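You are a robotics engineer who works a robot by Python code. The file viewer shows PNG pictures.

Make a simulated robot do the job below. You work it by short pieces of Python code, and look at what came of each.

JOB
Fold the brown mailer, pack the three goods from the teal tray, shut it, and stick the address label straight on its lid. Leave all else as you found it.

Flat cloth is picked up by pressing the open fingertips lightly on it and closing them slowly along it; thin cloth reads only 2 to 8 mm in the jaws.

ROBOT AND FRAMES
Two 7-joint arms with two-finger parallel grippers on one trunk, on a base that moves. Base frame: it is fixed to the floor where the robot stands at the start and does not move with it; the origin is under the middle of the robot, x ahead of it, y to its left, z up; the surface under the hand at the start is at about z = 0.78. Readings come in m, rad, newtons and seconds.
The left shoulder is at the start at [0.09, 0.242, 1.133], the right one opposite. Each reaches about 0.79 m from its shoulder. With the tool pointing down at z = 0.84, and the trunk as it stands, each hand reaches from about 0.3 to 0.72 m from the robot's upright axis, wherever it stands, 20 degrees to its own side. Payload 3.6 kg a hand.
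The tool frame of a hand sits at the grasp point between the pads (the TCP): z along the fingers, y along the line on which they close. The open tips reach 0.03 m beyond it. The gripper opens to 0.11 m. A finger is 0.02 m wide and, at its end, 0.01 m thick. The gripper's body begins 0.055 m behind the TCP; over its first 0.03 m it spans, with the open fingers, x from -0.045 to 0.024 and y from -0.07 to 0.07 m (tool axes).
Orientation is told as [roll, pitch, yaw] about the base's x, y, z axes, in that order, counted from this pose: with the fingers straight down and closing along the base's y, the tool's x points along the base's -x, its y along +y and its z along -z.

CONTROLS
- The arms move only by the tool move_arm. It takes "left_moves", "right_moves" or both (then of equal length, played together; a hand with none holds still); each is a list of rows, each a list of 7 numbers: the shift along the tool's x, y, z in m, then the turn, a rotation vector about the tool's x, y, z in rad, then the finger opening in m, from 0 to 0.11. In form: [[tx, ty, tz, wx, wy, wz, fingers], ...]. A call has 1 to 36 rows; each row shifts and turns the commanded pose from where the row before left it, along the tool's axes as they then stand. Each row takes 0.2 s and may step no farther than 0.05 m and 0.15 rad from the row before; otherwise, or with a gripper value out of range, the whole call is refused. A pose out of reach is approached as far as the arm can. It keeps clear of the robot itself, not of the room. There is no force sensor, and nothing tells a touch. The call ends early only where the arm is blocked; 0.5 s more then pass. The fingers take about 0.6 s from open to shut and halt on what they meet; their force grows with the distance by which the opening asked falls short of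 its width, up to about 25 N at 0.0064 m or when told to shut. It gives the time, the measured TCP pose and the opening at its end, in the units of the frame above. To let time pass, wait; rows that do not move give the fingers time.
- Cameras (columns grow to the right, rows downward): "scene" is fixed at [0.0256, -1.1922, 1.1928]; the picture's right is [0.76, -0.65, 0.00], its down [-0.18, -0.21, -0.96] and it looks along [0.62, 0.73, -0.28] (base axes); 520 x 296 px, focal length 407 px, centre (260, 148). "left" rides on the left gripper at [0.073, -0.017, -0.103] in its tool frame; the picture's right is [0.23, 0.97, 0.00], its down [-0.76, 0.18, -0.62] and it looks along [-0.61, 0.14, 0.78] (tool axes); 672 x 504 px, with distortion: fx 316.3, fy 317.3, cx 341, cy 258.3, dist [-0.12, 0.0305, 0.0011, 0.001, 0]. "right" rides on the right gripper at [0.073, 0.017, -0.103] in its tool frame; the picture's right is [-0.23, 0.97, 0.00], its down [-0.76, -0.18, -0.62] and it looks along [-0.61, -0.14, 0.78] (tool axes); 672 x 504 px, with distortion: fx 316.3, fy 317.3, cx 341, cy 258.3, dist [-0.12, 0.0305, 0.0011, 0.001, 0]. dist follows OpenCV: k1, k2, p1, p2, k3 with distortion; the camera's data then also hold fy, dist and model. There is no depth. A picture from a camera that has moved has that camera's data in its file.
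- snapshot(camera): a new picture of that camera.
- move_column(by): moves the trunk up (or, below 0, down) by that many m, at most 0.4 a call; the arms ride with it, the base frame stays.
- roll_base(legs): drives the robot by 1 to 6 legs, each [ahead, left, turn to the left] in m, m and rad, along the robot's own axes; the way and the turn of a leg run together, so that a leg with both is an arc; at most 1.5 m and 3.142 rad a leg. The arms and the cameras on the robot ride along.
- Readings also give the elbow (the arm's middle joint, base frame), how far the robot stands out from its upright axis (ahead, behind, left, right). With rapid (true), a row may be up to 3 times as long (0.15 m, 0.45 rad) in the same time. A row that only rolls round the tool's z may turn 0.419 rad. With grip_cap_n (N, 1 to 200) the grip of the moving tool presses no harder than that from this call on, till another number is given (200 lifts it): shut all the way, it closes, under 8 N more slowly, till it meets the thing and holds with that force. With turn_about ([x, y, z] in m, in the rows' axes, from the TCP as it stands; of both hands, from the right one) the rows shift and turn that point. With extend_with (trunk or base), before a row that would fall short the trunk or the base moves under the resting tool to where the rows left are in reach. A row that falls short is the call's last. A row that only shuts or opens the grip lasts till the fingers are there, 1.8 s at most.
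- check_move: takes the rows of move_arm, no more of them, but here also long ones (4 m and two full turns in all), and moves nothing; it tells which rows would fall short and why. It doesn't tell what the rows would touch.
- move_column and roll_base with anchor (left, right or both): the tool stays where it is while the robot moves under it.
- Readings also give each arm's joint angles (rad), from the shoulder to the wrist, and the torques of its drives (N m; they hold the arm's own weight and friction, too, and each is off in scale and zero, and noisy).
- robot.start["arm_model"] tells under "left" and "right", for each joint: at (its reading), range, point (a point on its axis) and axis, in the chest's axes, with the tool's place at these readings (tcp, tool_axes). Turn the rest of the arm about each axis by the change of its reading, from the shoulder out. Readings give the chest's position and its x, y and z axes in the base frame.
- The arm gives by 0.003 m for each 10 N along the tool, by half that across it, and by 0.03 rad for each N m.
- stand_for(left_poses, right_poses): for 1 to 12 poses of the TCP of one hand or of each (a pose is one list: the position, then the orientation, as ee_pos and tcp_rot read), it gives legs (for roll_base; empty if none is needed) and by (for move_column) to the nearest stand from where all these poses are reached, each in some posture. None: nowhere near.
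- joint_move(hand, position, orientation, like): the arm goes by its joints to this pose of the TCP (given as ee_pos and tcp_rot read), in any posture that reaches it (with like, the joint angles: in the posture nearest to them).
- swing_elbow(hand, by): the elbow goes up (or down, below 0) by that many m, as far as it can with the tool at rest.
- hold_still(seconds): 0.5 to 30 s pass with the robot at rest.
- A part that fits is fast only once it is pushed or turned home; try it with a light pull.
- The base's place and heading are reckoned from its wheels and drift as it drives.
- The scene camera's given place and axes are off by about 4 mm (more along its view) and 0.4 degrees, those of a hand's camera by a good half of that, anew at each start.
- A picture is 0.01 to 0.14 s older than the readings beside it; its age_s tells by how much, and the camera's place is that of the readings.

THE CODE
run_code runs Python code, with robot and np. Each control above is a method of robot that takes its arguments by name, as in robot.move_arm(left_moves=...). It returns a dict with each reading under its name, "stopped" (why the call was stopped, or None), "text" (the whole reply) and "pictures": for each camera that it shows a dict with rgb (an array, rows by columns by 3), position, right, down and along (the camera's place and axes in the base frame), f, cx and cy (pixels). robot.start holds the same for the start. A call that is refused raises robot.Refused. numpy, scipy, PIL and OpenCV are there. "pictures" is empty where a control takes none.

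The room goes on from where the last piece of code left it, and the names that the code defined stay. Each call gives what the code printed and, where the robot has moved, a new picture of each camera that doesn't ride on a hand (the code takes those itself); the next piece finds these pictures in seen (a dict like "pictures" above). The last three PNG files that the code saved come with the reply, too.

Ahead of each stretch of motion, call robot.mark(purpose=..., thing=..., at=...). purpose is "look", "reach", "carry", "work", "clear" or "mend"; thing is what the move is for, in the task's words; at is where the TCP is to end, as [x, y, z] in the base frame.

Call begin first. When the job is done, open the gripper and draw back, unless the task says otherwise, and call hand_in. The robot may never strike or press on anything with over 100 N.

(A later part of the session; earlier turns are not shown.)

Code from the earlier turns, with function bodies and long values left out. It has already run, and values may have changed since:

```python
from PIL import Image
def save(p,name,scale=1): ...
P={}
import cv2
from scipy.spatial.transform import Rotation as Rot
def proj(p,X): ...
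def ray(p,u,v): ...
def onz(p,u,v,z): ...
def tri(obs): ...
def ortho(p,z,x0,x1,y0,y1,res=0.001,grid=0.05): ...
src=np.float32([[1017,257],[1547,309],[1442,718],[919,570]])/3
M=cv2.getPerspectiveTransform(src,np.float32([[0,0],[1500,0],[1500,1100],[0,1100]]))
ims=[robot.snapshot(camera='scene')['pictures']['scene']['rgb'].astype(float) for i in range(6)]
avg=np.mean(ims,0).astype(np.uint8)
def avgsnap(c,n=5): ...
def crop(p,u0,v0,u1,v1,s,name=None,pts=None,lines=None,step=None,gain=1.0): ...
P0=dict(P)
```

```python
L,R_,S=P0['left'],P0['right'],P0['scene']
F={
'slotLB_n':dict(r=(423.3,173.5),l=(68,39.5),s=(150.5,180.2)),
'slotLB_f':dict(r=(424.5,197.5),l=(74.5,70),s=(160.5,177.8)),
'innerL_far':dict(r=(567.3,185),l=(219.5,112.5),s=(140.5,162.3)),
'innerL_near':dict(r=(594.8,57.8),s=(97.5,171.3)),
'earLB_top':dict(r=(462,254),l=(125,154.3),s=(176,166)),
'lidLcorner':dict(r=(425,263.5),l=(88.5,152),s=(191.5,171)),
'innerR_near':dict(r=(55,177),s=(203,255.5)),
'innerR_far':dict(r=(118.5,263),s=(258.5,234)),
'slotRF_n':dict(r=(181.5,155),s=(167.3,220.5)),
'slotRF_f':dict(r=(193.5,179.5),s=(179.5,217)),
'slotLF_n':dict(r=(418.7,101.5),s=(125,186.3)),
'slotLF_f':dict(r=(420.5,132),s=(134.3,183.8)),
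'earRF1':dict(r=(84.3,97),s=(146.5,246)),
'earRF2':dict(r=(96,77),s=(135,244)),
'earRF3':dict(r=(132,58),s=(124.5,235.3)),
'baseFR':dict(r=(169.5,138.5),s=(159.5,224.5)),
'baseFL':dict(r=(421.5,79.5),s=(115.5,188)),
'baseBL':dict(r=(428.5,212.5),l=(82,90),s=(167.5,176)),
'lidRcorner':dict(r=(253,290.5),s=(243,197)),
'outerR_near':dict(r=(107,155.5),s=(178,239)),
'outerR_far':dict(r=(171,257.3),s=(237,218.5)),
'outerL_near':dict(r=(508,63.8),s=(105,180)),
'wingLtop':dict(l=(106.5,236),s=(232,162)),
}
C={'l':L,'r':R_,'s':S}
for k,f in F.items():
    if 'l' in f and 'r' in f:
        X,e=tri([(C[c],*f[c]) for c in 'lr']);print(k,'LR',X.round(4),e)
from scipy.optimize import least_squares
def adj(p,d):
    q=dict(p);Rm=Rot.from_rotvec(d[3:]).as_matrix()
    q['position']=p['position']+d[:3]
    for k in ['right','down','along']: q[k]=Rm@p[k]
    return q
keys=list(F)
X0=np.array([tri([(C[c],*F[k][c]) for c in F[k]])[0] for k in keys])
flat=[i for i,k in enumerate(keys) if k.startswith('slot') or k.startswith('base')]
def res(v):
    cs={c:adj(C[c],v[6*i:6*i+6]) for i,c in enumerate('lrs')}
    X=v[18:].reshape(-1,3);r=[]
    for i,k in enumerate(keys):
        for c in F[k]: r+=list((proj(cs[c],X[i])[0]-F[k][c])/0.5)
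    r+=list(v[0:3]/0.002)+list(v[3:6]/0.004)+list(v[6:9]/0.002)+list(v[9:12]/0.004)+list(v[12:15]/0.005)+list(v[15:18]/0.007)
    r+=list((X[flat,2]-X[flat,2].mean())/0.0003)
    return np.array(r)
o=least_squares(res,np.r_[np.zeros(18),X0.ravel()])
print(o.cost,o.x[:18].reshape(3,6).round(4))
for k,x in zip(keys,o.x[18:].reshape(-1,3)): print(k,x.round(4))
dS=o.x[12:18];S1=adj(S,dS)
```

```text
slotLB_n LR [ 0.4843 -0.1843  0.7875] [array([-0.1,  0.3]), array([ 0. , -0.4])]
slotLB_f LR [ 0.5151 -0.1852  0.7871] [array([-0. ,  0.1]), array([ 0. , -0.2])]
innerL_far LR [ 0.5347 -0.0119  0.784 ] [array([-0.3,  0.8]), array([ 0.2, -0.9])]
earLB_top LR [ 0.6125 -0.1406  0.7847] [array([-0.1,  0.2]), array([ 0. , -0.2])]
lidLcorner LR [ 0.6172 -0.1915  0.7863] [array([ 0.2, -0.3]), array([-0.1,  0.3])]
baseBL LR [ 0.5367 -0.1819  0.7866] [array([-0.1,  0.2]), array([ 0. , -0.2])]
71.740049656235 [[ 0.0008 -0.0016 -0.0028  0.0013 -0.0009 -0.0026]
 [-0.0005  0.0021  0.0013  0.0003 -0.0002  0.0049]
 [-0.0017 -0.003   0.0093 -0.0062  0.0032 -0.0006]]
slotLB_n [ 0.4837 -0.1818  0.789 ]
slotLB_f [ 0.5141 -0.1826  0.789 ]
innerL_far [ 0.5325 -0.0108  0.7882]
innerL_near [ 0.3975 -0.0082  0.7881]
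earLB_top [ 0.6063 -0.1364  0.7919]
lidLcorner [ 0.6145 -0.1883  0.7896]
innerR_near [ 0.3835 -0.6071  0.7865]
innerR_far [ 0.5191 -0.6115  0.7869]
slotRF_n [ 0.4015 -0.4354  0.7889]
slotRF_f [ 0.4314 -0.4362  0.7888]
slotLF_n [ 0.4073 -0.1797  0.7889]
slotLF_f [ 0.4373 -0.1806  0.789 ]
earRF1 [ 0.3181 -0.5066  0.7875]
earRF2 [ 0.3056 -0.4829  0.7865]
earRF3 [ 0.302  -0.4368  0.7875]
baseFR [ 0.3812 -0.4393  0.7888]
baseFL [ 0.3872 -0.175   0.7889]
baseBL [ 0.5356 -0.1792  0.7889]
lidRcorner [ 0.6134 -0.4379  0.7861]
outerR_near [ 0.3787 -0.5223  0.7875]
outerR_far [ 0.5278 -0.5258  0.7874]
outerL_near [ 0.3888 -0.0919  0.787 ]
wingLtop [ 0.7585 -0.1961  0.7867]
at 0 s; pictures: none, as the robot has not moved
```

```python
print([m for m in dir(robot) if not m.startswith('_')])
R0=np.diag([-1.,1,-1])
def rpy2R(rpy): return Rot.from_euler('xyz',rpy).as_matrix()@R0
def R2rpy(R): return Rot.from_matrix(R@R0.T).as_euler('xyz')
# table edge etc
for nm,(u,v) in dict(tabFL=(55.5,183),tabE=(205,262),tabE2=(260,295),tabBL=(236,143),tabBR=(502,207),tabR=(452,295),cardL=(306.5,190),cardR=(480.5,239)).items():
    print(nm,onz(S1,u,v,0.785).round(3))
for nm,ob in dict(lab1=[(L,188,277.3),(S1,199.5,131.7)],lab2=[(L,240.5,279),(S1,186,127.7)],dispR=[(L,197,262.5),(S1,211,150)],dispL=[(L,266.5,265.7),(S1,190,144.3)]).items():
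    X,e=tri(ob);print(nm,X.round(3),e)
Image.fromarray(ortho(S1,0.787,0.25,1.0,-0.95,0.15,0.0008)).save('os.png')
crop(P['scene'],0,0,180,140,7,'a.png',gain=1.5)
crop(P['scene'],240,185,440,296,7,'b.png',gain=1.5)
```

```text
['Refused', 'start']
tabFL [ 0.278 -0.02   0.785]
tabE [ 0.377 -0.626  0.785]
tabE2 [ 0.391 -0.766  0.785]
tabBL [ 0.91  -0.019  0.785]
tabBR [ 1.058 -0.888  0.785]
tabR [ 0.629 -0.968  0.785]
cardL [ 0.775 -0.508  0.785]
cardR [ 0.856 -0.921  0.785]
lab1 [ 0.745 -0.032  0.859] [array([ 0.2, -0.5]), array([ 0.1, -0.2])]
lab2 [0.734 0.042 0.859] [array([-0.5,  1.2]), array([-0.3,  0.4])]
dispR [ 0.78  -0.046  0.789] [array([ 0. , -0.1]), array([ 0. , -0.1])]
dispL [0.763 0.068 0.787] [array([-0.2,  0.5]), array([-0.2,  0.1])]
at 0 s; pictures: os.png, a.png, b.png
```

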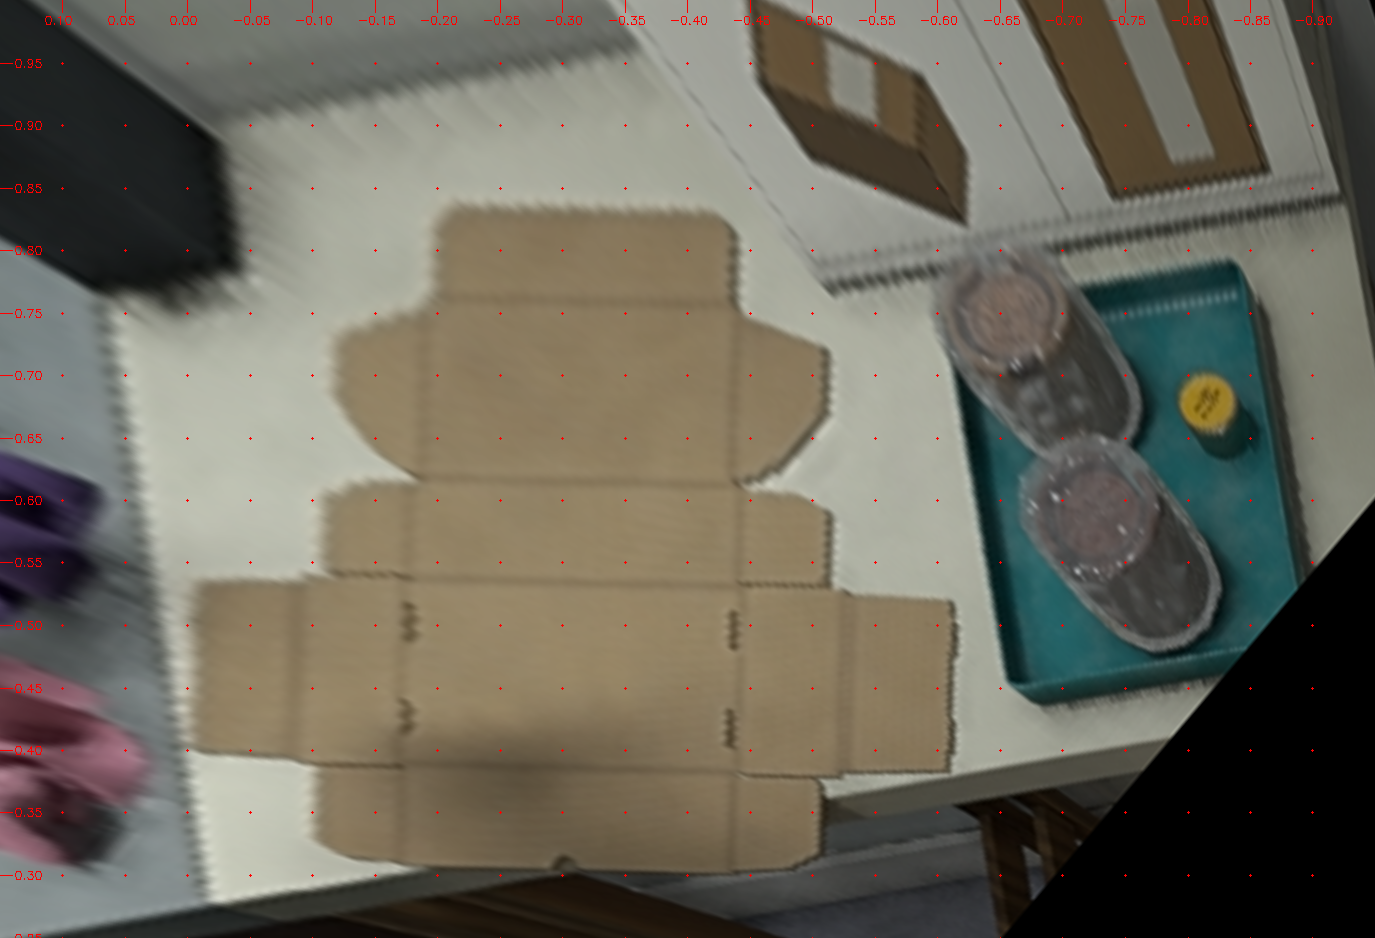

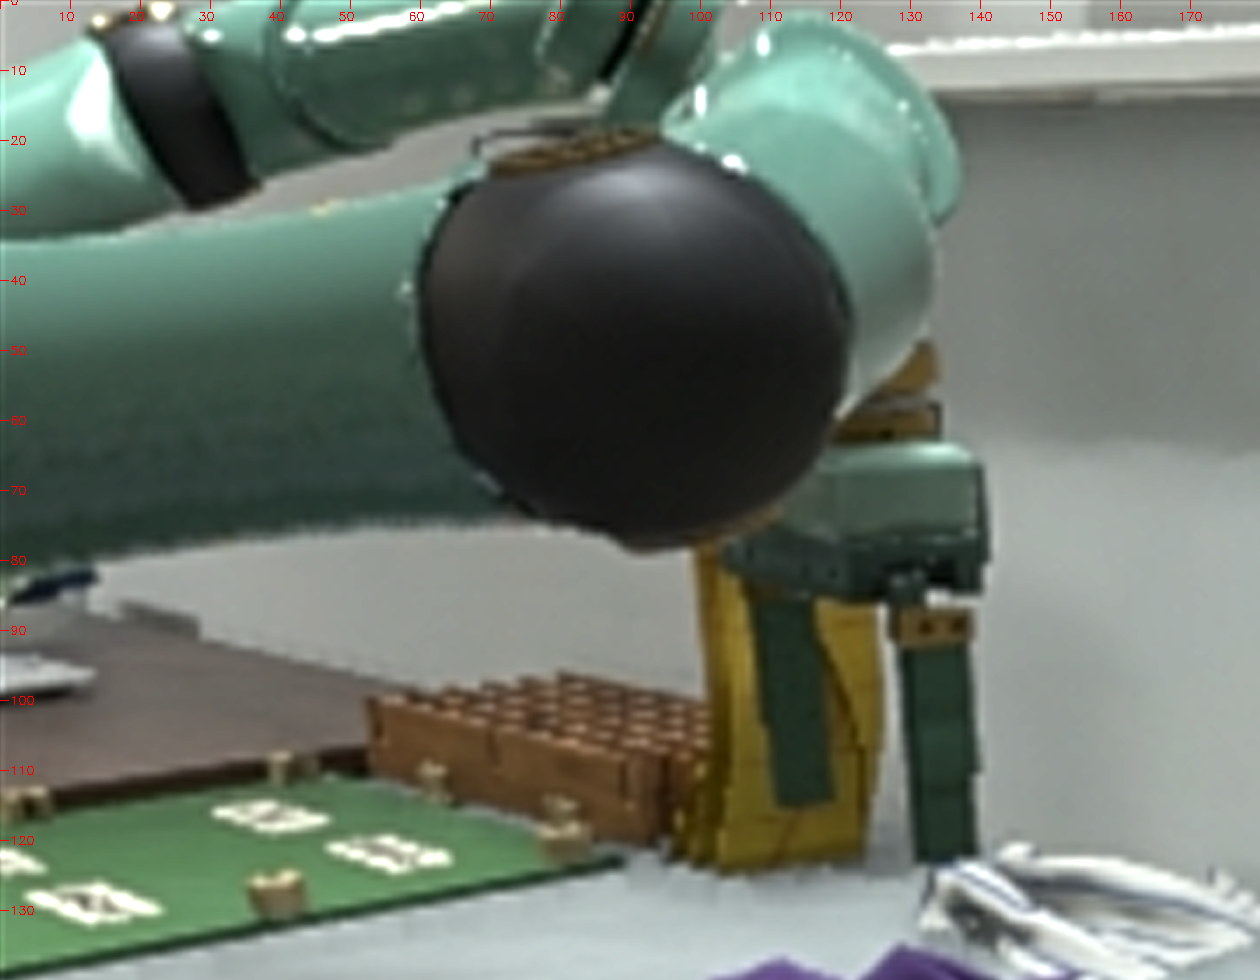

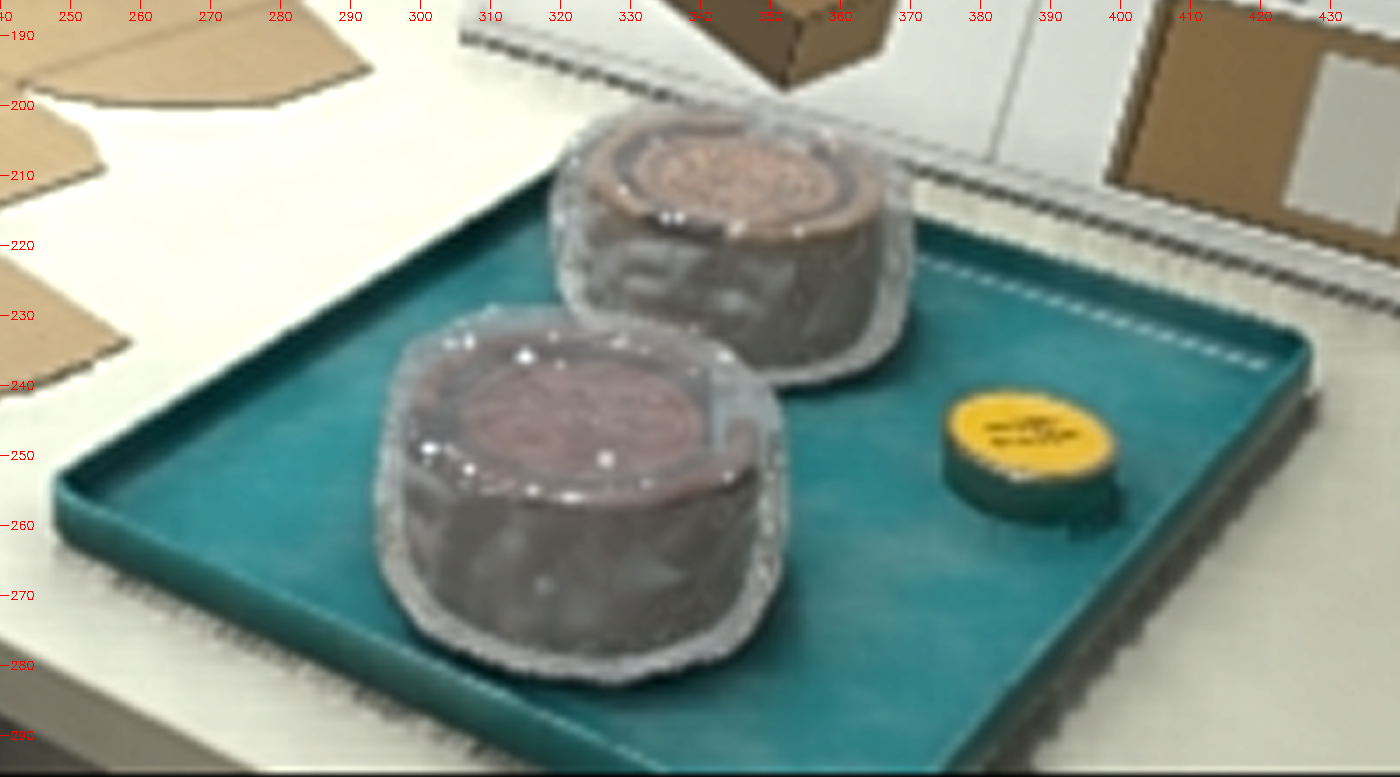

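```python
AM=robot.start['arm_model']
def fk_chest(h,q):
    m=AM[h];R=np.eye(3);t=np.zeros(3);pts=[];axs=[]
    for i in range(7):
        a=np.array(m['axis'][i]);a/=np.linalg.norm(a);p=np.array(m['point'][i])
        pts.append(R@p+t);axs.append(R@a)
        Ri=Rot.from_rotvec(a*(q[i]-m['at'][i])).as_matrix()
        t=R@(p-Ri@p)+t;R=R@Ri
    T=np.array(m['tool_axes']).T
    return R@np.array(m['tcp'])+t,R@T,np.array(pts),np.array(axs)
def chest(r): return np.array(r['chest position']),np.array(r['chest axes']).T
def fk(h,q,ch):
    p,R,pts,axs=fk_chest(h,q);c,Rc=ch
    return c+Rc@p,Rc@R,pts@Rc.T+c,axs@Rc.T
def ik(h,p,R,q0,ch,it=60,margin=0.03):
    q=np.array(q0,float);rg=np.array(AM[h]['range']);lo=rg[:,0]+margin;hi=rg[:,1]-margin
    for k in range(it):
        pp,RR,pts,axs=fk(h,q,ch)
        e=np.r_[p-pp,0.2*Rot.from_matrix(R@RR.T).as_rotvec()]
        if np.linalg.norm(e)<2e-4: break
        J=np.vstack([np.cross(axs,pp-pts).T,0.2*axs.T])
        free=np.ones(7)
        for _ in range(3):
            Jf=J*free
            dq=Jf.T@np.linalg.solve(Jf@Jf.T+1e-4*np.eye(6),e)
            bad=((q+dq<lo)&(q<=lo+1e-6))|((q+dq>hi)&(q>=hi-1e-6))
            if not bad.any(): break
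            free[bad]=0
        s=np.abs(dq).max()
        if s>0.3: dq*=0.3/s
        q=np.clip(q+dq,lo,hi)
    return q,np.linalg.norm(e)
st=robot.start
for h in ['left','right']:
    p,R,pts,axs=fk(h,st[h+'_joint angles'],chest(st));print(p,R2rpy(R),pts.round(3))
    for q4 in [0.05,0.5,1,2.5]:
        q=np.array(st[h+'_joint angles']);q[3]=q4;_,_,pts,_=fk(h,q,chest(st));print(q4,np.linalg.norm(pts[5]-pts[1]))
print(onz(R_,85,75,0),onz(R_,0,77,0),onz(R_,180,2,0),onz(R_,0,95,0),onz(R_,75,165,0))
crop(P0['right'],0,0,220,200,5,'a.png',gain=2.5)
crop(P0['scene'],0,170,260,296,5,'b.png',gain=2.5)
```

```text
[0.48226792 0.1308306  1.08127902] [-8.23518888e-04  1.46435519e-03 -5.85268358e-05] [[0.09  0.174 1.134]
 [0.09  0.242 1.134]
 [0.163 0.293 1.162]
 [0.35  0.385 1.234]
 [0.409 0.312 1.253]
 [0.483 0.131 1.271]
 [0.482 0.131 1.216]]
0.05 0.6012426372585702
0.5 0.5957729319425165
1 0.554593268055918
2.5 0.24555615915521314
[ 0.3974579  -0.25780896  1.01559902] [-0.00035834  0.00062188 -0.00022967] [[ 0.09  -0.173  1.133]
 [ 0.09  -0.241  1.133]
 [ 0.132 -0.324  1.141]
 [ 0.254 -0.506  1.163]
 [ 0.318 -0.435  1.181]
 [ 0.397 -0.258  1.206]
 [ 0.397 -0.258  1.151]]
0.05 0.6013082996608503
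0.5 0.5958192583749896
1 0.554614361365944
2.5 0.24551329418253906
[ 0.23972818 -1.09725255  0.        ] [ 0.16658396 -1.38999245  0.        ] [ 0.1544523  -0.68532304  0.        ] [ 0.20929048 -1.44101591  0.        ] [ 0.49621586 -1.3584145   0.        ]
at 0 s; pictures: a.png, b.png
```

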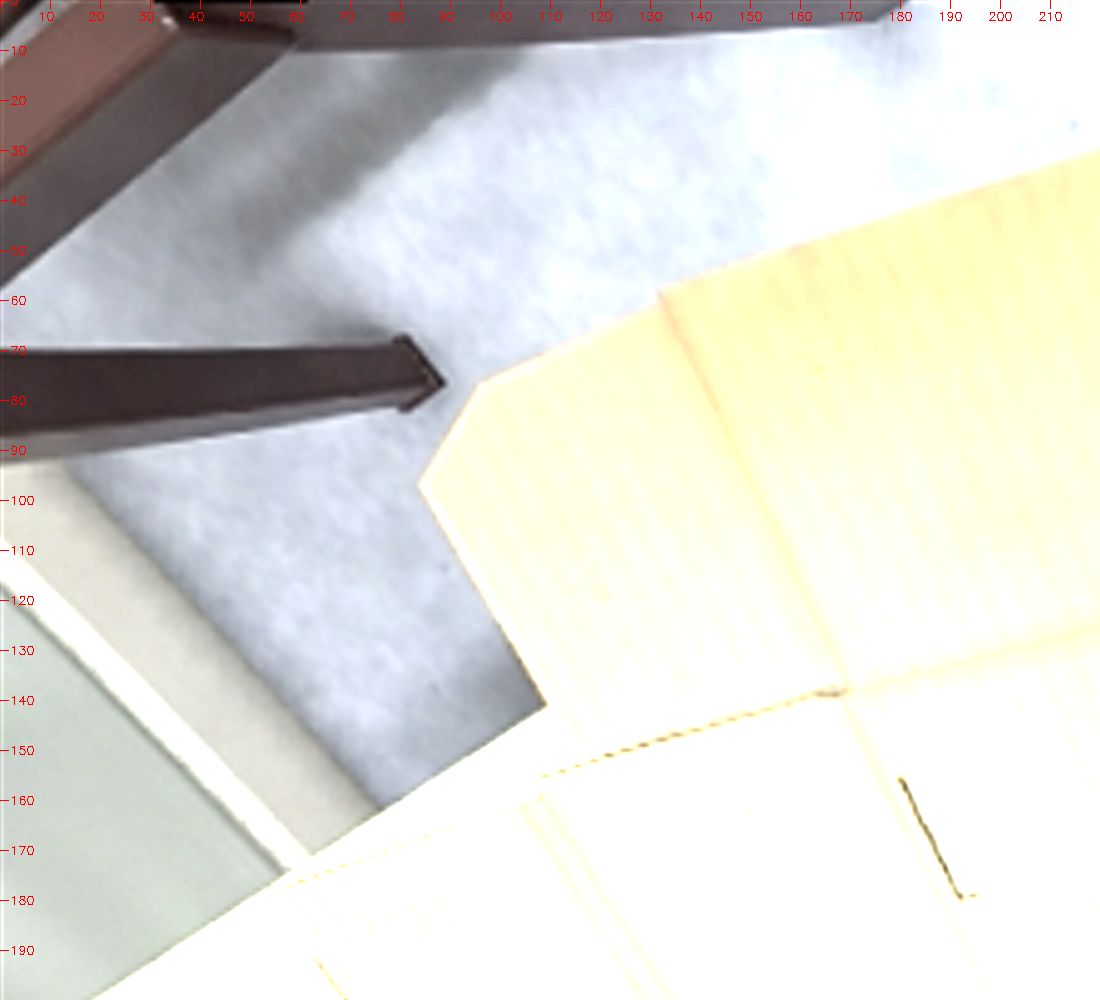

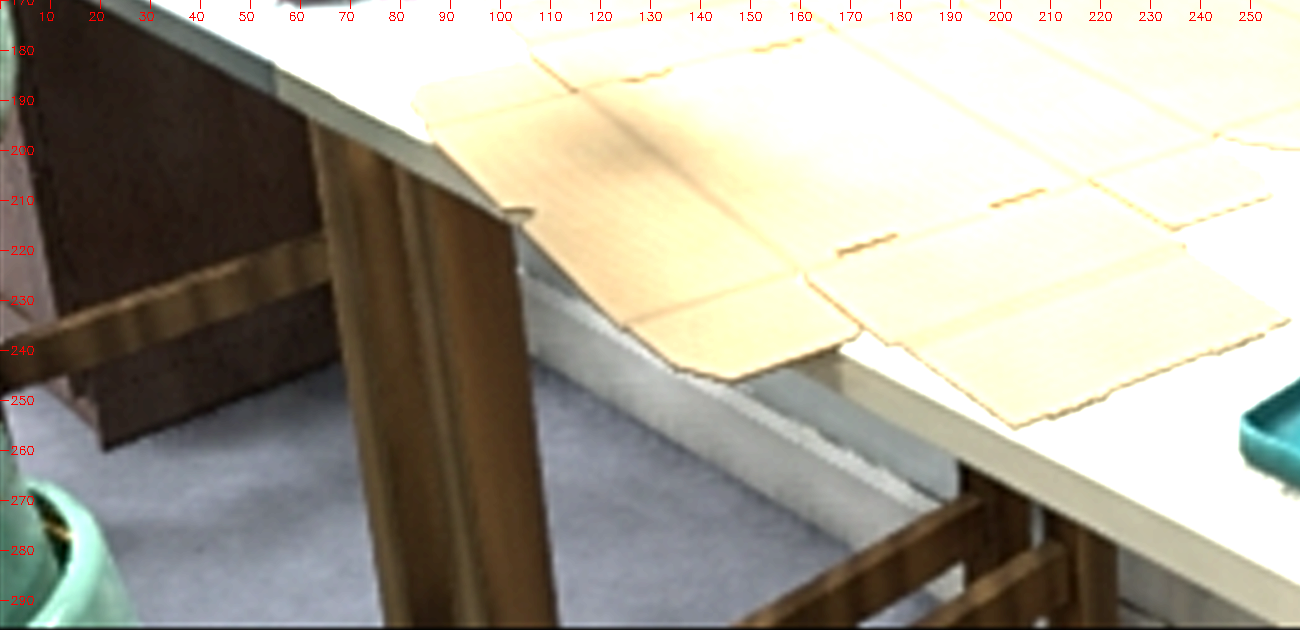

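```python
from scipy.spatial.transform import Slerp
D=np.deg2rad
def unit(v): v=np.asarray(v,float);return v/np.linalg.norm(v)
def Rx(a): return Rot.from_rotvec([D(a),0,0]).as_matrix()
def Ry(a): return Rot.from_rotvec([0,D(a),0]).as_matrix()
def Rz(a): return Rot.from_rotvec([0,0,D(a)]).as_matrix()
def ori(yaw=0,fwd=0,left=0):
    # fingers down, turned by yaw about own axis, then tips leaned forward / to the left (deg)
    return Rx(left)@Ry(-fwd)@Rz(yaw)@R0
cmd={h:[np.array(st[h+'_ee_pos']),rpy2R(st[h+'_tcp_rot']),0.11] for h in ['left','right']}
last=st
def tcp(tip,R,off=(0,0,0)): return np.asarray(tip,float)-R@(np.array([0,0,0.03])+off)
def dense(way,blend=0.03):
    # way: list of (p,R,g); rounded corners; returns dense samples
    ps=np.array([w[0] for w in way],float);gs=np.array([w[2] for w in way],float)
    Rs=Rot.from_matrix([w[1] for w in way]);n=len(way)
    dl=np.linalg.norm(np.diff(ps,axis=0),axis=1);da=(Rs[:-1].inv()*Rs[1:]).magnitude()
    seg=np.maximum(np.maximum(dl,da/3),1e-4);s=np.r_[0,np.cumsum(seg)]
    N=max(int(s[-1]/0.001),20);t=np.linspace(0,s[-1],N)
    Pp=np.stack([np.interp(t,s,ps[:,i]) for i in range(3)],1);G=np.interp(t,s,gs)
    Q=Slerp(s,Rs)(np.clip(t,0,s[-1])).as_quat()
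    for i in range(1,N):
        if Q[i]@Q[i-1]<0: Q[i]*=-1
    k=int(blend/(t[1]-t[0])) if n>2 else 0
    if k>1:
        A=np.c_[Pp,Q];B=A.copy()
        for i in range(N):
            kk=min(k,i,N-1-i);B[i]=A[i-kk:i+kk+1].mean(0)
        Pp,Q=B[:,:3],B[:,3:]
    return t,Pp,Rot.from_quat(Q),G
def sample(dn,n,ease=True):
    t,Pp,Rs,G=dn;u=np.arange(1,n+1)/n
    if ease and n>=4:
        v=np.minimum(1,np.minimum((np.arange(n)+1)/2.0,(n-np.arange(n))/2.5));u=np.cumsum(v)/v.sum()
    out=[];sl=Slerp(t,Rs)
    for x in np.clip(u*t[-1],0,t[-1]):
        out.append((np.array([np.interp(x,t,Pp[:,i]) for i in range(3)]),sl(x).as_matrix(),float(np.interp(x,t,G))))
    return out
def torows(c,poses):
    rows=[];p,R=c[0],c[1]
    for q,Q,g in poses:
        rows.append([float(x) for x in np.r_[R.T@(q-p),Rot.from_matrix(R.T@Q).as_rotvec(),np.clip(g,0,0.11)]]);p,R=q,Q
    return rows
def plan(left=None,right=None,step=0.04,blend=0.03,ease=True,hold=0,nmin=1):
    W={h:w for h,w in (('left',left),('right',right)) if w}
    dn={h:dense([tuple(cmd[h])]+list(w),blend) for h,w in W.items()}
    n=max(nmin,max(int(np.ceil(d[0][-1]/step)) for d in dn.values()))
    while True:
        poses={h:sample(d,n,ease) for h,d in dn.items()}
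        rows={h:np.array(torows(cmd[h],poses[h])) for h in W}
        if all(np.linalg.norm(r[:,:3],axis=1).max()<=min(step*1.02,0.0495) and np.linalg.norm(r[:,3:6],axis=1).max()<=min(0.148,step*4+0.02) for r in rows.values()): break
        n+=1
    for h in W: poses[h]+= [poses[h][-1]]*hold
    return poses
def check(poses,every=1):
    n=len(next(iter(poses.values())));every=max(every,int(np.ceil(n/36)))
    idx=list(range(n-1,-1,-every))[::-1]
    r=robot.check_move(**{h+'_moves':torows(cmd[h],[ps[i] for i in idx]) for h,ps in poses.items()})
    print(n,'rows:',r['text']);return r
def meas(h,r=None):
    r=r or last;return np.array(r[h+'_ee_pos']),rpy2R(r[h+'_tcp_rot'])
def report(hs=('left','right')):
    for h in hs:
        p,R=meas(h)
        print(h,'tcp',p.round(4),'tip',(p+0.03*R[:,2]).round(4),'err mm',((p-cmd[h][0])*1000).round(1),'rot',np.rad2deg(Rot.from_matrix(R@cmd[h][1].T).as_rotvec()).round(1),'w',last[h+'_gripper_width'],'q',np.round(last[h+'_joint angles'],2),'tau',np.round(last[h+'_joint torques'],1))
def run(poses,quiet=False,**kw):
    global last
    n=len(next(iter(poses.values())))
    for i in range(0,n,36):
        r=robot.move_arm(**{h+'_moves':torows(cmd[h],ps[i:i+36]) for h,ps in poses.items()},**kw);last=r
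        for h,ps in poses.items(): cmd[h]=list(ps[min(i+35,n-1)])
        if r['stopped']:
            print('STOPPED',r['stopped'],r['text']);report();return False
    if not quiet: print('t',r['time_s']);report(poses.keys())
    return True
def sync(h):
    p,R=meas(h);cmd[h]=[p,R,cmd[h][2]]
def simik(poses,ch=None,q0=None):
    ch=ch or chest(last)
    for h,ps in poses.items():
        q=np.array((q0 or {}).get(h,last[h+'_joint angles']));worst=0;qs=[]
        for p,R,g in ps:
            q,e=ik(h,p,R,q,ch);worst=max(worst,e);qs.append(q)
        qs=np.array(qs);print(h,'worst',round(worst,4),'min',qs.min(0).round(2),'max',qs.max(0).round(2),'end',q.round(2))
# blank model
G=dict(a=0.0743,b=0.1322,be=0.1305,hf=0.0792,hb=0.080,ld=0.145,lw=0.125,tw=0.118,th=0.074,ho=0.083,sp=0.0045,hi=0.081,wi=0.0675)
BOX=dict(c=np.array([0.4585,-0.3093,0.787]),yaw=-1.45)
ANG=dict(F=0,B=0,lid=0,tuck=0,wL=0,wR=0,eFL=0,eFR=0,eBL=0,eBR=0,oL=0,oR=0,iL=0,iR=0)
def W(p,box=None):
    box=box or BOX;return box['c']+np.asarray(p,float)@Rz(box['yaw']).T
def Winv(p,box=None):
    box=box or BOX;return (np.asarray(p,float)-box['c'])@Rz(box['yaw'])
def panels(A=None,box=None):
    A={**ANG,**(A or {})};g=G;out={}
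    ex,ey,ez=np.eye(3)
    def child(o,u,n,ang): # hinge at o, flat direction u, inner normal n
        c,s=np.cos(D(ang)),np.sin(D(ang));return o,c*u+s*n,-s*u+c*n
    def poly(o,u,v,pts): return np.array([o+u*a+v*b for a,b in pts])
    out['base']=poly(0*ex,ex,ey,[(-g['a'],-g['b']),(g['a'],-g['b']),(g['a'],g['b']),(-g['a'],g['b'])])
    for k,sx,hh in (('F',-1,g['hf']),('B',1,g['hb'])):
        o,u,n=child(sx*g['a']*ex,sx*ex,ez,A[k])
        out[k]=poly(o,u,ey,[(0,-g['be']),(hh,-g['be']),(hh,g['be']),(0,g['be'])])
        for s,sy in (('L',1),('R',-1)):
            o2,u2,n2=child(o+sy*g['be']*ey,sy*ey,n,A['e'+k+s])
            out['e'+k+s]=poly(o2,u2,u,[(0,0.003),(0.062,0.003),(0.068,0.009),(0.068,0.064),(0.046,0.0765),(0,0.078)])
        if k=='B':
            o1,u1,n1=child(o+u*hh,u,n,A['lid'])
            out['lid']=poly(o1,u1,ey,[(0,-g['lw']),(g['ld'],-g['lw']),(g['ld'],g['lw']),(0,g['lw'])])
            for s,sy in (('L',1),('R',-1)):
                o2,u2,n2=child(o1+sy*g['lw']*ey,sy*ey,n1,A['w'+s])
                out['w'+s]=poly(o2,u2,u1,[(0,0.002),(0.02,0.009),(0.04,0.025),(0.056,0.044),(0.072,0.068),(0.072,0.112),(0,0.137)])
            o2,u2,n2=child(o1+u1*g['ld'],u1,n1,A['tuck'])
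            t,w=g['th'],g['tw']
            out['tuck']=poly(o2,u2,ey,[(0,-w),(t-0.02,-w),(t-0.006,-w+0.006),(t,-w+0.02),(t,w-0.02),(t-0.006,w-0.006),(t-0.02,w),(0,w)])
    for s,sy in (('L',1),('R',-1)):
        o,u,n=child(sy*g['b']*ey,sy*ey,ez,A['o'+s])
        out['o'+s]=poly(o,u,ex,[(0,-g['a']),(g['ho'],-g['a']),(g['ho'],g['a']),(0,g['a'])])
        o1,u1,n1=child(o+u*g['ho'],u,n,A['i'+s]/2)
        o2,u2,n2=child(o1+u1*g['sp'],u1,n1,A['i'+s]/2)
        out['i'+s]=poly(o2,u2,ex,[(0,-g['wi']),(g['hi'],-g['wi']),(g['hi'],g['wi']),(0,g['wi'])])
    return {k:W(v,box) for k,v in out.items()}
def outl(A=None,box=None,keys=None): return [np.vstack([v,v[:1]]) for k,v in panels(A,box).items() if keys is None or k in keys]
crop(P0['right'],0,0,672,380,2.2,'a.png',lines=outl())
crop(S1,70,140,310,270,6,'b.png',lines=outl())
RL=ori(0,10,-28);RR=ori(0,25,0)
Lhold=W([0.03,0.085,0])
pl=plan(left=[(tcp(Lhold+[0,0.05,0.10],RL),RL,0.0),(tcp(Lhold+[0,0,0.025],RL),RL,0.0)],
        right=[(tcp([0.285,-0.40,0.88],RR),RR,0.0),(tcp([0.295,-0.40,0.77],RR),RR,0.0)])
check(pl);simik(pl)
```

```text
12 rows: right hand would fall short: row 4, 5, 6, 7, 8, 9, 10, 11 (row 4: joint 4 at its end (1 is at the shoulder); short by 0.026 m and 0.052 rad; another posture of the arm reaches the last pose; with extend_with the robot looks for a place from which the rows are in reach)
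left worst 0.0 min [ 1.43 -0.2  -1.6   1.18  1.46 -1.99  1.78] max [ 2.1   0.54 -1.52  1.75  2.54 -1.16  1.94] end [ 1.43 -0.2  -1.58  1.18  1.46 -1.16  1.78]
right worst 0.0417 min [ 1.13  1.16 -2.42  2.28 -2.83  0.7  -2.94] max [ 1.92  2.09 -1.38  2.48 -2.01  2.07 -2.37] end [ 1.87  2.   -2.42  2.47 -2.83  0.97 -2.58]
at 0 s; pictures: scene, a.png, b.png
```

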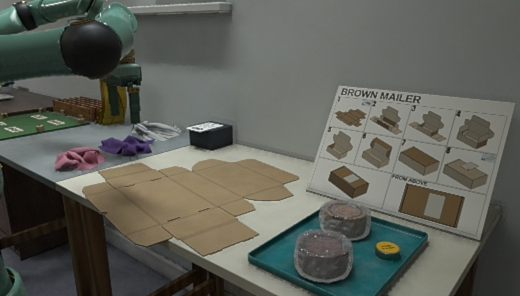

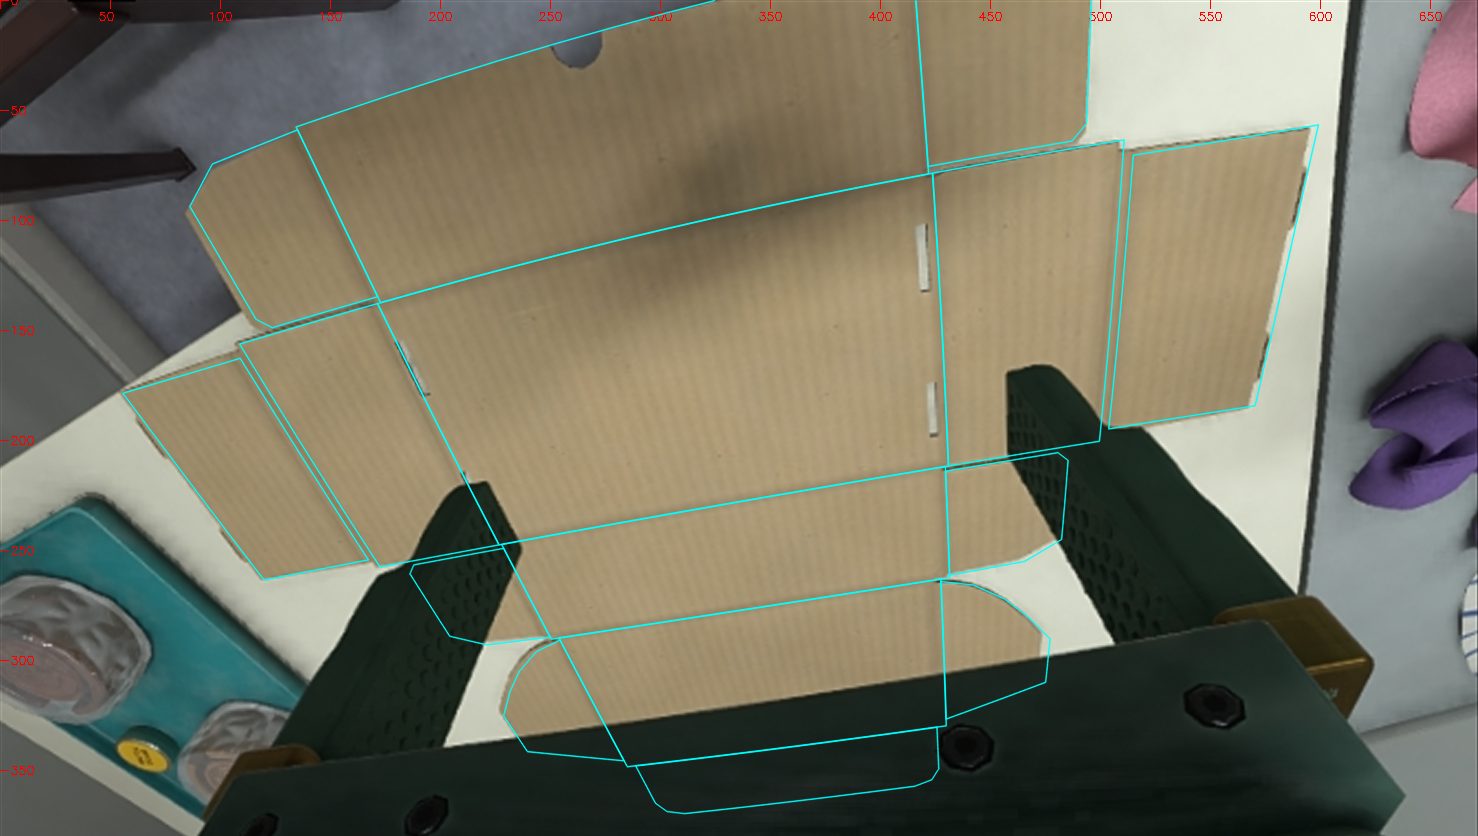

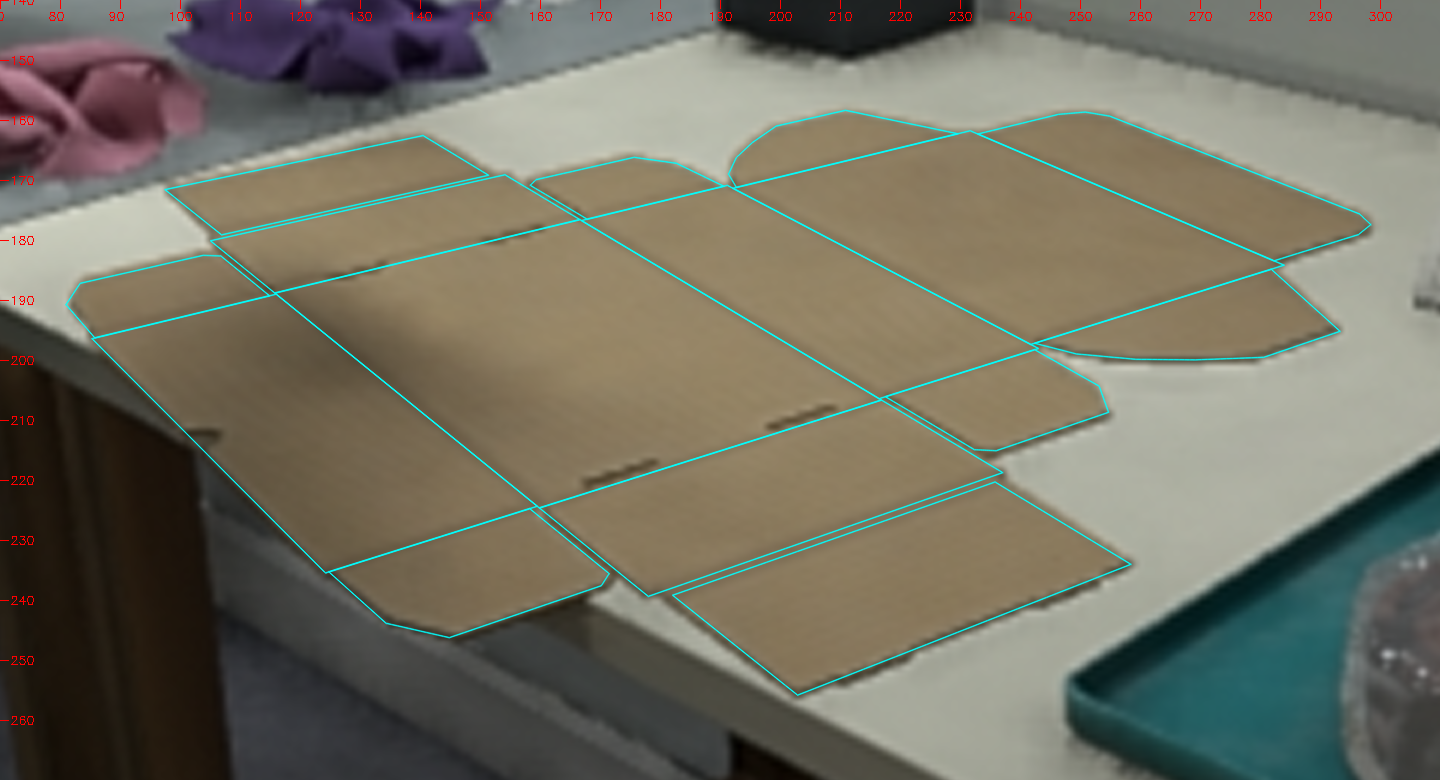

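```python
def fwpath(RR,y=-0.09,end=115):
    way=[]
    for th in [-25,0,20,40,60,80,100,end]:
        r=0.066
        way.append((tcp(W([-G['a']-r*np.cos(D(th))-0.012*np.sin(D(max(th,0))),y,r*np.sin(D(th))-0.004]),RR),RR,0.0))
    return way
for yaw,fw,lf in [(0,20,30),(0,25,35),(-20,25,35),(0,20,40),(0,15,25),(-30,20,30)]:
    RR=ori(yaw,fw,lf)
    way=[(tcp(W([-0.18,-0.11,0.08]),RR),RR,0.0),(tcp(W([-0.17,-0.09,-0.025]),RR),RR,0.0)]+fwpath(RR)
    pl=plan(right=way,blend=0.01)
    print(yaw,fw,lf);check(pl);simik(pl)
```

```text
0 20 30
15 rows: right hand would fall short: row 5, 6, 7 (row 5: joint 7 at its end (1 is at the shoulder); short by 0.008 m and 0.017 rad; another posture of the arm reaches the last pose; with extend_with the robot looks for a place from which the rows are in reach)
right worst 0.0447 min [ 0.82  1.2  -1.63  2.13 -2.08  0.22 -2.97] max [ 1.9   2.09 -1.2   2.45 -1.52  2.02 -2.71] end [ 1.11  1.75 -1.38  2.13 -1.57  0.72 -2.97]
0 25 35
15 rows: right hand would fall short: row 5, 6, 7 (row 5: joint 7 at its end (1 is at the shoulder); short by 0.015 m and 0.052 rad; another posture of the arm reaches the last pose; with extend_with the robot looks for a place from which the rows are in reach)
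right worst 0.055 min [ 1.08  1.21 -1.98  2.14 -2.08  0.19 -2.97] max [ 1.89  2.12 -1.35  2.46 -1.5   2.01 -2.7 ] end [ 1.6   1.8  -1.86  2.14 -1.57  0.66 -2.97]
-20 25 35
16 rows: right hand would fall short: row 7, 8 (row 7: joint 7 at its end (1 is at the shoulder); short by 0.023 m and 0.087 rad; another posture of the arm reaches the last pose; with extend_with the robot looks for a place from which the rows are in reach)
right worst 0.0347 min [ 1.66  1.19 -2.42  2.03 -2.07  0.48 -2.97] max [ 2.33  2.24 -1.44  2.44 -1.42  2.03 -2.65] end [ 2.33  1.93 -2.4   2.03 -1.57  1.02 -2.97]
0 20 40
16 rows: right hand would fall short: row 5, 6, 7, 8 (row 5: joint 7 at its end (1 is at the shoulder); short by 0.017 m and 0.052 rad; another posture of the arm reaches the last pose; with extend_with the robot looks for a place from which the rows are in reach)
right worst 0.0681 min [ 1.15  1.2  -2.17  2.1  -2.07  0.35 -2.97] max [ 1.89  2.09 -1.3   2.42 -1.5   2.02 -2.71] end [ 1.69  1.75 -1.92  2.1  -1.52  0.75 -2.97]
0 15 25
15 rows: right hand would fall short: row 6, 7 (row 6: joint 7 at its end (1 is at the shoulder); short by 0.041 m and 0.087 rad; another posture of the arm reaches the last pose; with extend_with the robot looks for a place from which the rows are in reach)
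right worst 0.0348 min [ 0.47  1.19 -1.54  2.11 -2.08  0.3  -2.97] max [ 1.9   2.07 -0.82  2.44 -1.57  2.03 -2.72] end [ 0.54  1.76 -0.82  2.11 -1.57  0.78 -2.97]
-30 20 30
16 rows: every row is in reach
right worst 0.0042 min [ 1.66  1.19 -2.41  2.03 -2.07  0.74 -2.97] max [ 1.97  2.21 -1.44  2.42 -1.52  2.04 -2.61] end [ 1.97  1.78 -2.12  2.03 -1.52  0.97 -2.75]
at 0 s; pictures: scene
```

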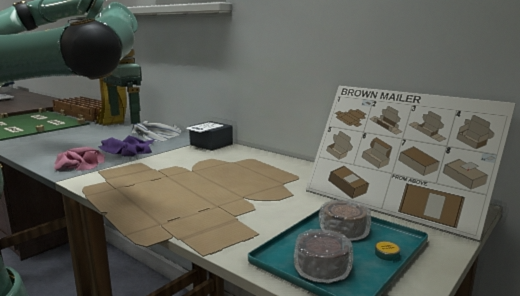

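```python
rng=np.random.default_rng(0)
def allik(h,p,R,ch,n=40):
    rg=np.array(AM[h]['range']);sol=[]
    for i in range(n):
        q0=np.array([rng.uniform(0.8,2.4),rng.uniform(0.2,1.6),rng.uniform(-2.2,-0.6),rng.uniform(0.8,2.2),rng.uniform(-2.8,2.8),rng.uniform(-2.5,2.5),rng.uniform(-2.8,2.8)])
        q,e=ik(h,p,R,q0,ch,it=40)
        if e<1e-3: sol.append((min((q-rg[:,0]).min(),(rg[:,1]-q).min()),q,fk(h,q,ch)[2][3]))
    return sol
ch0=chest(st)
tests={'hold':([0.42,-0.05,0.787],ori(0,0,25)),'holdv':([0.42,-0.05,0.787],ori(0,0,0)),'ear':([0.36,-0.17,0.83],ori(0,0,0)),'side0':([0.42,-0.26,0.787],ori(0,0,0)),'side1':([0.42,-0.2,0.9],ori(0,0,20)),'side2':([0.42,-0.12,0.82],ori(0,0,0)),'good':([0.5,-0.45,0.8],ori(0,0,0)),'good2':([0.5,-0.45,0.8],ori(-90,0,0)),'wing':([0.64,-0.14,0.787],ori(0,0,0)),'lid':([0.45,-0.1,1.0],ori(0,60,0))}
for k,(t,R) in tests.items():
    s=allik('right',tcp(t,R),R,ch0,30)
    print(k)
    for sg in (1,-1):
        ss=[x for x in s if x[1][5]*sg>0 and x[1][2]<0]
        ss.sort(key=lambda x:-x[0])
        for x in ss[:2]: print('   ',sg,round(x[0],2),x[1].round(2),x[2].round(2))
```

```text
hold
    1 0.52 [ 1.27  0.68 -1.47  2.   -2.26  1.31 -2.23] [ 0.32 -0.41  1.01]
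    1 0.52 [ 1.37  0.68 -1.6   2.   -2.19  1.21 -2.16] [ 0.33 -0.41  1.03]
    -1 0.52 [ 0.87  0.56 -0.99  2.    1.62 -1.74  1.66] [ 0.27 -0.39  0.93]
    -1 0.52 [ 0.98  0.61 -1.13  2.    1.62 -1.6   1.66] [ 0.29 -0.4   0.95]
holdv
    1 0.6 [ 1.75  0.33 -1.96  1.88 -2.13  1.42 -1.97] [ 0.39 -0.32  1.12]
    1 0.09 [ 2.17  0.01 -2.48  1.88 -1.49  0.74 -1.8 ] [ 0.39 -0.23  1.23]
    -1 0.64 [ 1.27  0.39 -1.42  1.88  1.8  -2.04  2.12] [ 0.36 -0.33  0.99]
    -1 0.64 [ 1.54  0.39 -1.72  1.88  1.81 -1.69  2.05] [ 0.38 -0.33  1.06]
ear
    1 0.18 [ 1.89  0.77 -2.03  2.33 -2.2   1.47 -2.  ] [ 0.33 -0.44  1.15]
    1 0.18 [ 1.53  0.84 -1.64  2.33 -2.42  1.82 -2.21] [ 0.31 -0.45  1.08]
    -1 0.18 [ 1.22  0.82 -1.3   2.33  1.94 -2.13  2.16] [ 0.29 -0.45  1.02]
    -1 0.18 [ 1.26  0.83 -1.34  2.33  1.93 -2.09  2.15] [ 0.3  -0.45  1.03]
side0
    1 0.43 [ 1.55  1.03 -1.74  2.08 -2.32  1.57 -2.5 ] [ 0.27 -0.49  1.09]
    1 0.43 [ 1.79  0.99 -2.04  2.08 -2.19  1.39 -2.4 ] [ 0.28 -0.49  1.12]
    -1 0.43 [ 1.09  1.   -1.19  2.08  1.77 -1.89  1.62] [ 0.24 -0.49  1.02]
    -1 0.43 [ 0.74  0.86 -0.74  2.08  1.83 -2.26  1.7 ] [ 0.22 -0.46  0.96]
side1
    1 0.35 [ 1.51  1.12 -1.36  2.17 -1.96  1.56 -2.58] [ 0.25 -0.51  1.1 ]
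    1 0.35 [ 1.59  1.12 -1.46  2.17 -1.92  1.52 -2.57] [ 0.25 -0.51  1.11]
    -1 0.35 [ 2.1   1.07 -2.06  2.17  2.13 -1.21  1.3 ] [ 0.26 -0.5   1.18]
    -1 0.35 [ 2.14  1.07 -2.1   2.17  2.13 -1.18  1.29] [ 0.26 -0.5   1.18]
side2
    1 0.47 [ 1.7   0.6  -1.81  2.04 -2.23  1.61 -2.16] [ 0.36 -0.4   1.11]
    1 0.47 [ 1.65  0.61 -1.75  2.04 -2.28  1.67 -2.19] [ 0.36 -0.4   1.1 ]
    -1 0.47 [ 1.54  0.62 -1.62  2.04  1.88 -1.8   1.99] [ 0.35 -0.4   1.07]
    -1 0.47 [ 1.73  0.6  -1.84  2.04  1.87 -1.58  1.93] [ 0.36 -0.39  1.11]
good
    1 0.15 [ 1.01  1.11 -0.88  1.53 -2.48  1.87  2.85] [ 0.22 -0.51  1.04]
    1 0.08 [ 0.79  0.98 -0.51  1.53 -2.78  2.11  2.66] [ 0.21 -0.49  0.99]
    -1 0.98 [ 1.14  1.15 -1.08  1.53  1.88 -1.77  0.88] [ 0.22 -0.52  1.06]
    -1 0.97 [ 1.23  1.17 -1.2   1.53  1.9  -1.72  0.86] [ 0.22 -0.52  1.07]
good2
    1 0.76 [ 1.53  1.18 -1.62  1.53 -2.11  1.55 -1.67] [ 0.23 -0.52  1.1 ]
    1 0.74 [ 1.51  1.18 -1.58  1.53 -2.12  1.57 -1.68] [ 0.23 -0.52  1.1 ]
    -1 0.57 [ 1.25  1.17 -1.23  1.53  1.9  -1.71  2.43] [ 0.22 -0.52  1.07]
    -1 0.57 [ 1.22  1.16 -1.19  1.53  1.89 -1.72  2.43] [ 0.22 -0.52  1.06]
wing
    1 0.06 [ 1.75  0.16 -2.14  0.82 -1.56  1.36 -2.94] [ 0.4  -0.27  1.11]
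    1 0.04 [ 1.66  0.2  -1.87  0.82 -1.86  1.5  -2.96] [ 0.4  -0.28  1.09]
    -1 0.62 [ 1.52  0.22 -1.52  0.82  1.91 -1.69  1.13] [ 0.39 -0.28  1.06]
    -1 0.62 [ 1.56  0.22 -1.63  0.82  1.98 -1.63  1.11] [ 0.39 -0.28  1.07]
lid
at 0 s; pictures: none, as the robot has not moved
```

```python
RR=ori(0,22,28)
pre=tcp(W([-0.17,-0.125,0.14]),RR);print(pre)
s=[x for x in allik('right',pre,RR,ch0,60) if x[1][5]<0 and x[1][2]<0];s.sort(key=lambda x:-x[0])
way=[(tcp(W([-0.18,-0.10,0.04]),RR),RR,0.0),(tcp(W([-0.172,-0.09,-0.025]),RR),RR,0.0)]+fwpath(RR)
sv=cmd['right'];cmd['right']=[pre,RR,0.11];pl=plan(right=way,blend=0.01);cmd['right']=sv
for x in s[:10]:
    print(round(x[0],2),x[1].round(2),x[2].round(2));simik(pl,q0={'right':x[1]})
```

```text
[ 0.27415317 -0.44301679  0.95155964]
0.25 [ 1.77  2.25 -1.67  2.27  2.37 -1.31  0.34] [-0.08 -0.5   1.13]
right worst 0.0001 min [ 1.78  1.81 -2.47  2.07  1.86 -1.26  0.14] max [ 2.05  2.25 -1.74  2.29  2.31 -0.75  0.44] end [ 2.    1.81 -2.14  2.07  2.03 -0.94  0.43]
0.25 [ 1.47  2.25 -1.54  2.27  2.44 -1.1   0.16] [-0.07 -0.5   1.18]
right worst 0.0001 min [ 1.48  1.77 -2.18  2.07  1.98 -1.04 -0.03] max [ 1.59  2.23 -1.61  2.29  2.38 -0.49  0.36] end [ 1.59  1.77 -1.8   2.07  2.08 -0.82  0.36]
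0.25 [ 1.65  2.25 -1.62  2.27  2.39 -1.22  0.27] [-0.08 -0.5   1.15]
right worst 0.0001 min [ 1.66  1.79 -2.37  2.07  1.9  -1.17  0.08] max [ 1.87  2.24 -1.69  2.29  2.33 -0.62  0.41] end [ 1.84  1.79 -2.01  2.07  2.05 -0.89  0.4 ]
0.25 [ 1.14  2.27 -1.4   2.27  2.59 -0.89 -0.09] [-0.05 -0.5   1.24]
right worst 0.0001 min [ 1.07  1.77 -1.87  2.07  2.14 -0.82 -0.28] max [ 1.14  2.24 -1.36  2.29  2.53 -0.32  0.27] end [ 1.07  1.77 -1.36  2.07  2.15 -0.7   0.27]
0.25 [ 1.98  2.27 -1.76  2.27  2.36 -1.48  0.47] [-0.08 -0.5   1.09]
right worst 0.0 min [ 2.    1.84 -2.54  2.07  1.83 -1.44  0.24] max [ 2.24  2.33 -1.83  2.29  2.29 -0.93  0.48] end [ 2.18  1.84 -2.28  2.07  2.01 -1.01  0.47]
0.25 [ 1.59  2.25 -1.59  2.27  2.41 -1.18  0.24] [-0.08 -0.5   1.16]
right worst 0.0001 min [ 1.6   1.78 -2.3   2.07  1.93 -1.12  0.04] max [ 1.76  2.24 -1.66  2.29  2.35 -0.57  0.39] end [ 1.75  1.78 -1.94  2.07  2.06 -0.86  0.39]
0.25 [ 2.13  2.29 -1.81  2.27  2.36 -1.61  0.55] [-0.08 -0.49  1.06]
right worst 0.0 min [ 2.15  2.01 -2.54  2.07  1.81 -1.57  0.3 ] max [ 2.67  2.46 -1.89  2.29  2.29 -1.3   0.64] end [ 2.62  2.01 -2.54  2.07  1.96 -1.3   0.59]
0.25 [ 1.37  2.25 -1.5   2.27  2.47 -1.03  0.09] [-0.07 -0.5   1.2 ]
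right worst 0.0001 min [ 1.38  1.76 -2.09  2.07  2.02 -0.97 -0.09] max [ 1.45  2.23 -1.57  2.29  2.41 -0.43  0.34] end [ 1.45  1.76 -1.68  2.07  2.09 -0.79  0.34]
0.06 [ 0.19  2.5  -1.13  2.27 -2.44 -0.74 -1.36] [ 0.1  -0.45  1.37]
right worst 0.0001 min [-0.23  1.88 -1.17  2.07 -2.61 -0.67 -1.77] max [ 0.2   2.44 -0.55  2.29 -2.45 -0.2  -1.29] end [-0.23  2.21 -0.55  2.07 -2.5  -0.39 -1.29]
0.05 [ 0.86  2.31 -1.29  2.27  2.82 -0.74 -0.38] [-0.02 -0.49  1.29]
right worst 0.0002 min [ 0.42  1.79 -1.62  2.07  2.34 -0.67 -0.6 ] max [ 0.85  2.27 -0.85  2.29  2.77 -0.23  0.04] end [ 0.42  1.85 -0.85  2.07  2.34 -0.52  0.04]
at 0 s; pictures: none, as the robot has not moved
```

```python
def P6(t,R): return [float(x) for x in np.r_[tcp(t,R),R2rpy(R)]]
Rv=ori(-1.45)
rp=[P6(W([-0.172,-0.09,-0.025]),ori(0,20,15)),P6(W([-0.06,-0.09,0.06]),ori(0,20,15)),P6(W([0,-0.25,0]),Rv),P6(W([0,-0.06,0]),Rv)]
lp=[P6(W([0,0.25,0]),Rv),P6(W([0,0.06,0]),Rv),P6(W([0.115,0.15,0]),Rv)]
print(robot.stand_for(left_poses=lp,right_poses=rp)['text'])
print(robot.stand_for(left_poses=lp+[P6(W([0.245,0.15,0]),Rv)],right_poses=rp)['text'])
print(robot.stand_for(left_poses=lp+[P6(W([0.33,0.05,0]),ori(-90))],right_poses=rp[2:])['text'])
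print(robot.stand_for(left_poses=[P6([0.9,0.242,0.79],Rv)])['text'])
```

```text
legs: [[0.0, -0.225, 0.0], [0.0, 0.0, -0.262]]
by: 0.0
legs: [[0.0, -0.075, 0.0], [0.0, 0.0, -0.524]]
by: -0.1
legs: [[0.075, -0.3, 0.0], [0.0, 0.0, -0.524]]
by: 0.0
legs: None
by: None
at 0 s; pictures: scene
```

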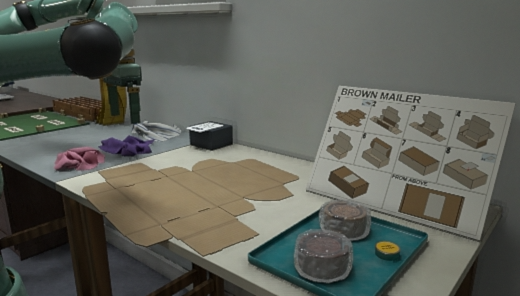

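```python
robot.mark(purpose='reach',thing='brown mailer',at=[0.34,-0.63,1.016])
last=robot.roll_base(legs=[[0.025,-0.288,-0.21]])
print(last['text'])
for h in ['left','right']: sync(h)
def look(cams=('left','right','scene'),n=3):
    for c in cams:
        P[c]=avgsnap(c,n)
        if c=='scene': P[c]=adj(P[c],dS)
    HIST.append({c:P[c] for c in cams})
HIST=[]
look()
crop(P['left'],0,0,672,400,2.2,'a.png',lines=outl())
crop(P['right'],0,0,672,400,2.2,'b.png',lines=outl())
```

```text
time_s: 2.6
left_ee_pos: [0.4951, -0.26, 1.0819]
left_tcp_rot: [0.0, 0.003, -0.216]
left_gripper_width: 0.1101
left_joint angles: [2.145, 0.567, -1.621, 1.744, 2.601, -2.051, 1.874]
left_joint torques: [18.12, -1.17, 1.89, -2.29, 0.04, 0.05, -0.17]
left_elbow: [0.4206, 0.0174, 1.2344]
right_ee_pos: [0.329, -0.6222, 1.0143]
right_tcp_rot: [0.0, 0.002, -0.217]
right_gripper_width: 0.1102
right_joint angles: [1.936, 1.1, -1.497, 2.232, -2.087, 2.098, -2.71]
right_joint torques: [10.74, -0.36, 5.82, -0.78, 0.0, -0.01, 0.11]
right_elbow: [0.1367, -0.8333, 1.162]
trunk travel left (down, up): [-0.25, 0.513]
robot x, y, heading: [-0.0058, -0.2788, -0.212]
stands out: [0.539, 0.295, 0.448, 0.57]
chest position: [0.0654, -0.2998, 1.1366]
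chest axes: [[0.9577, -0.2105, -0.1965], [0.2146, 0.9767, -0.0002], [0.192, -0.0419, 0.9805]]
at 3 s; pictures: scene, a.png, b.png
```

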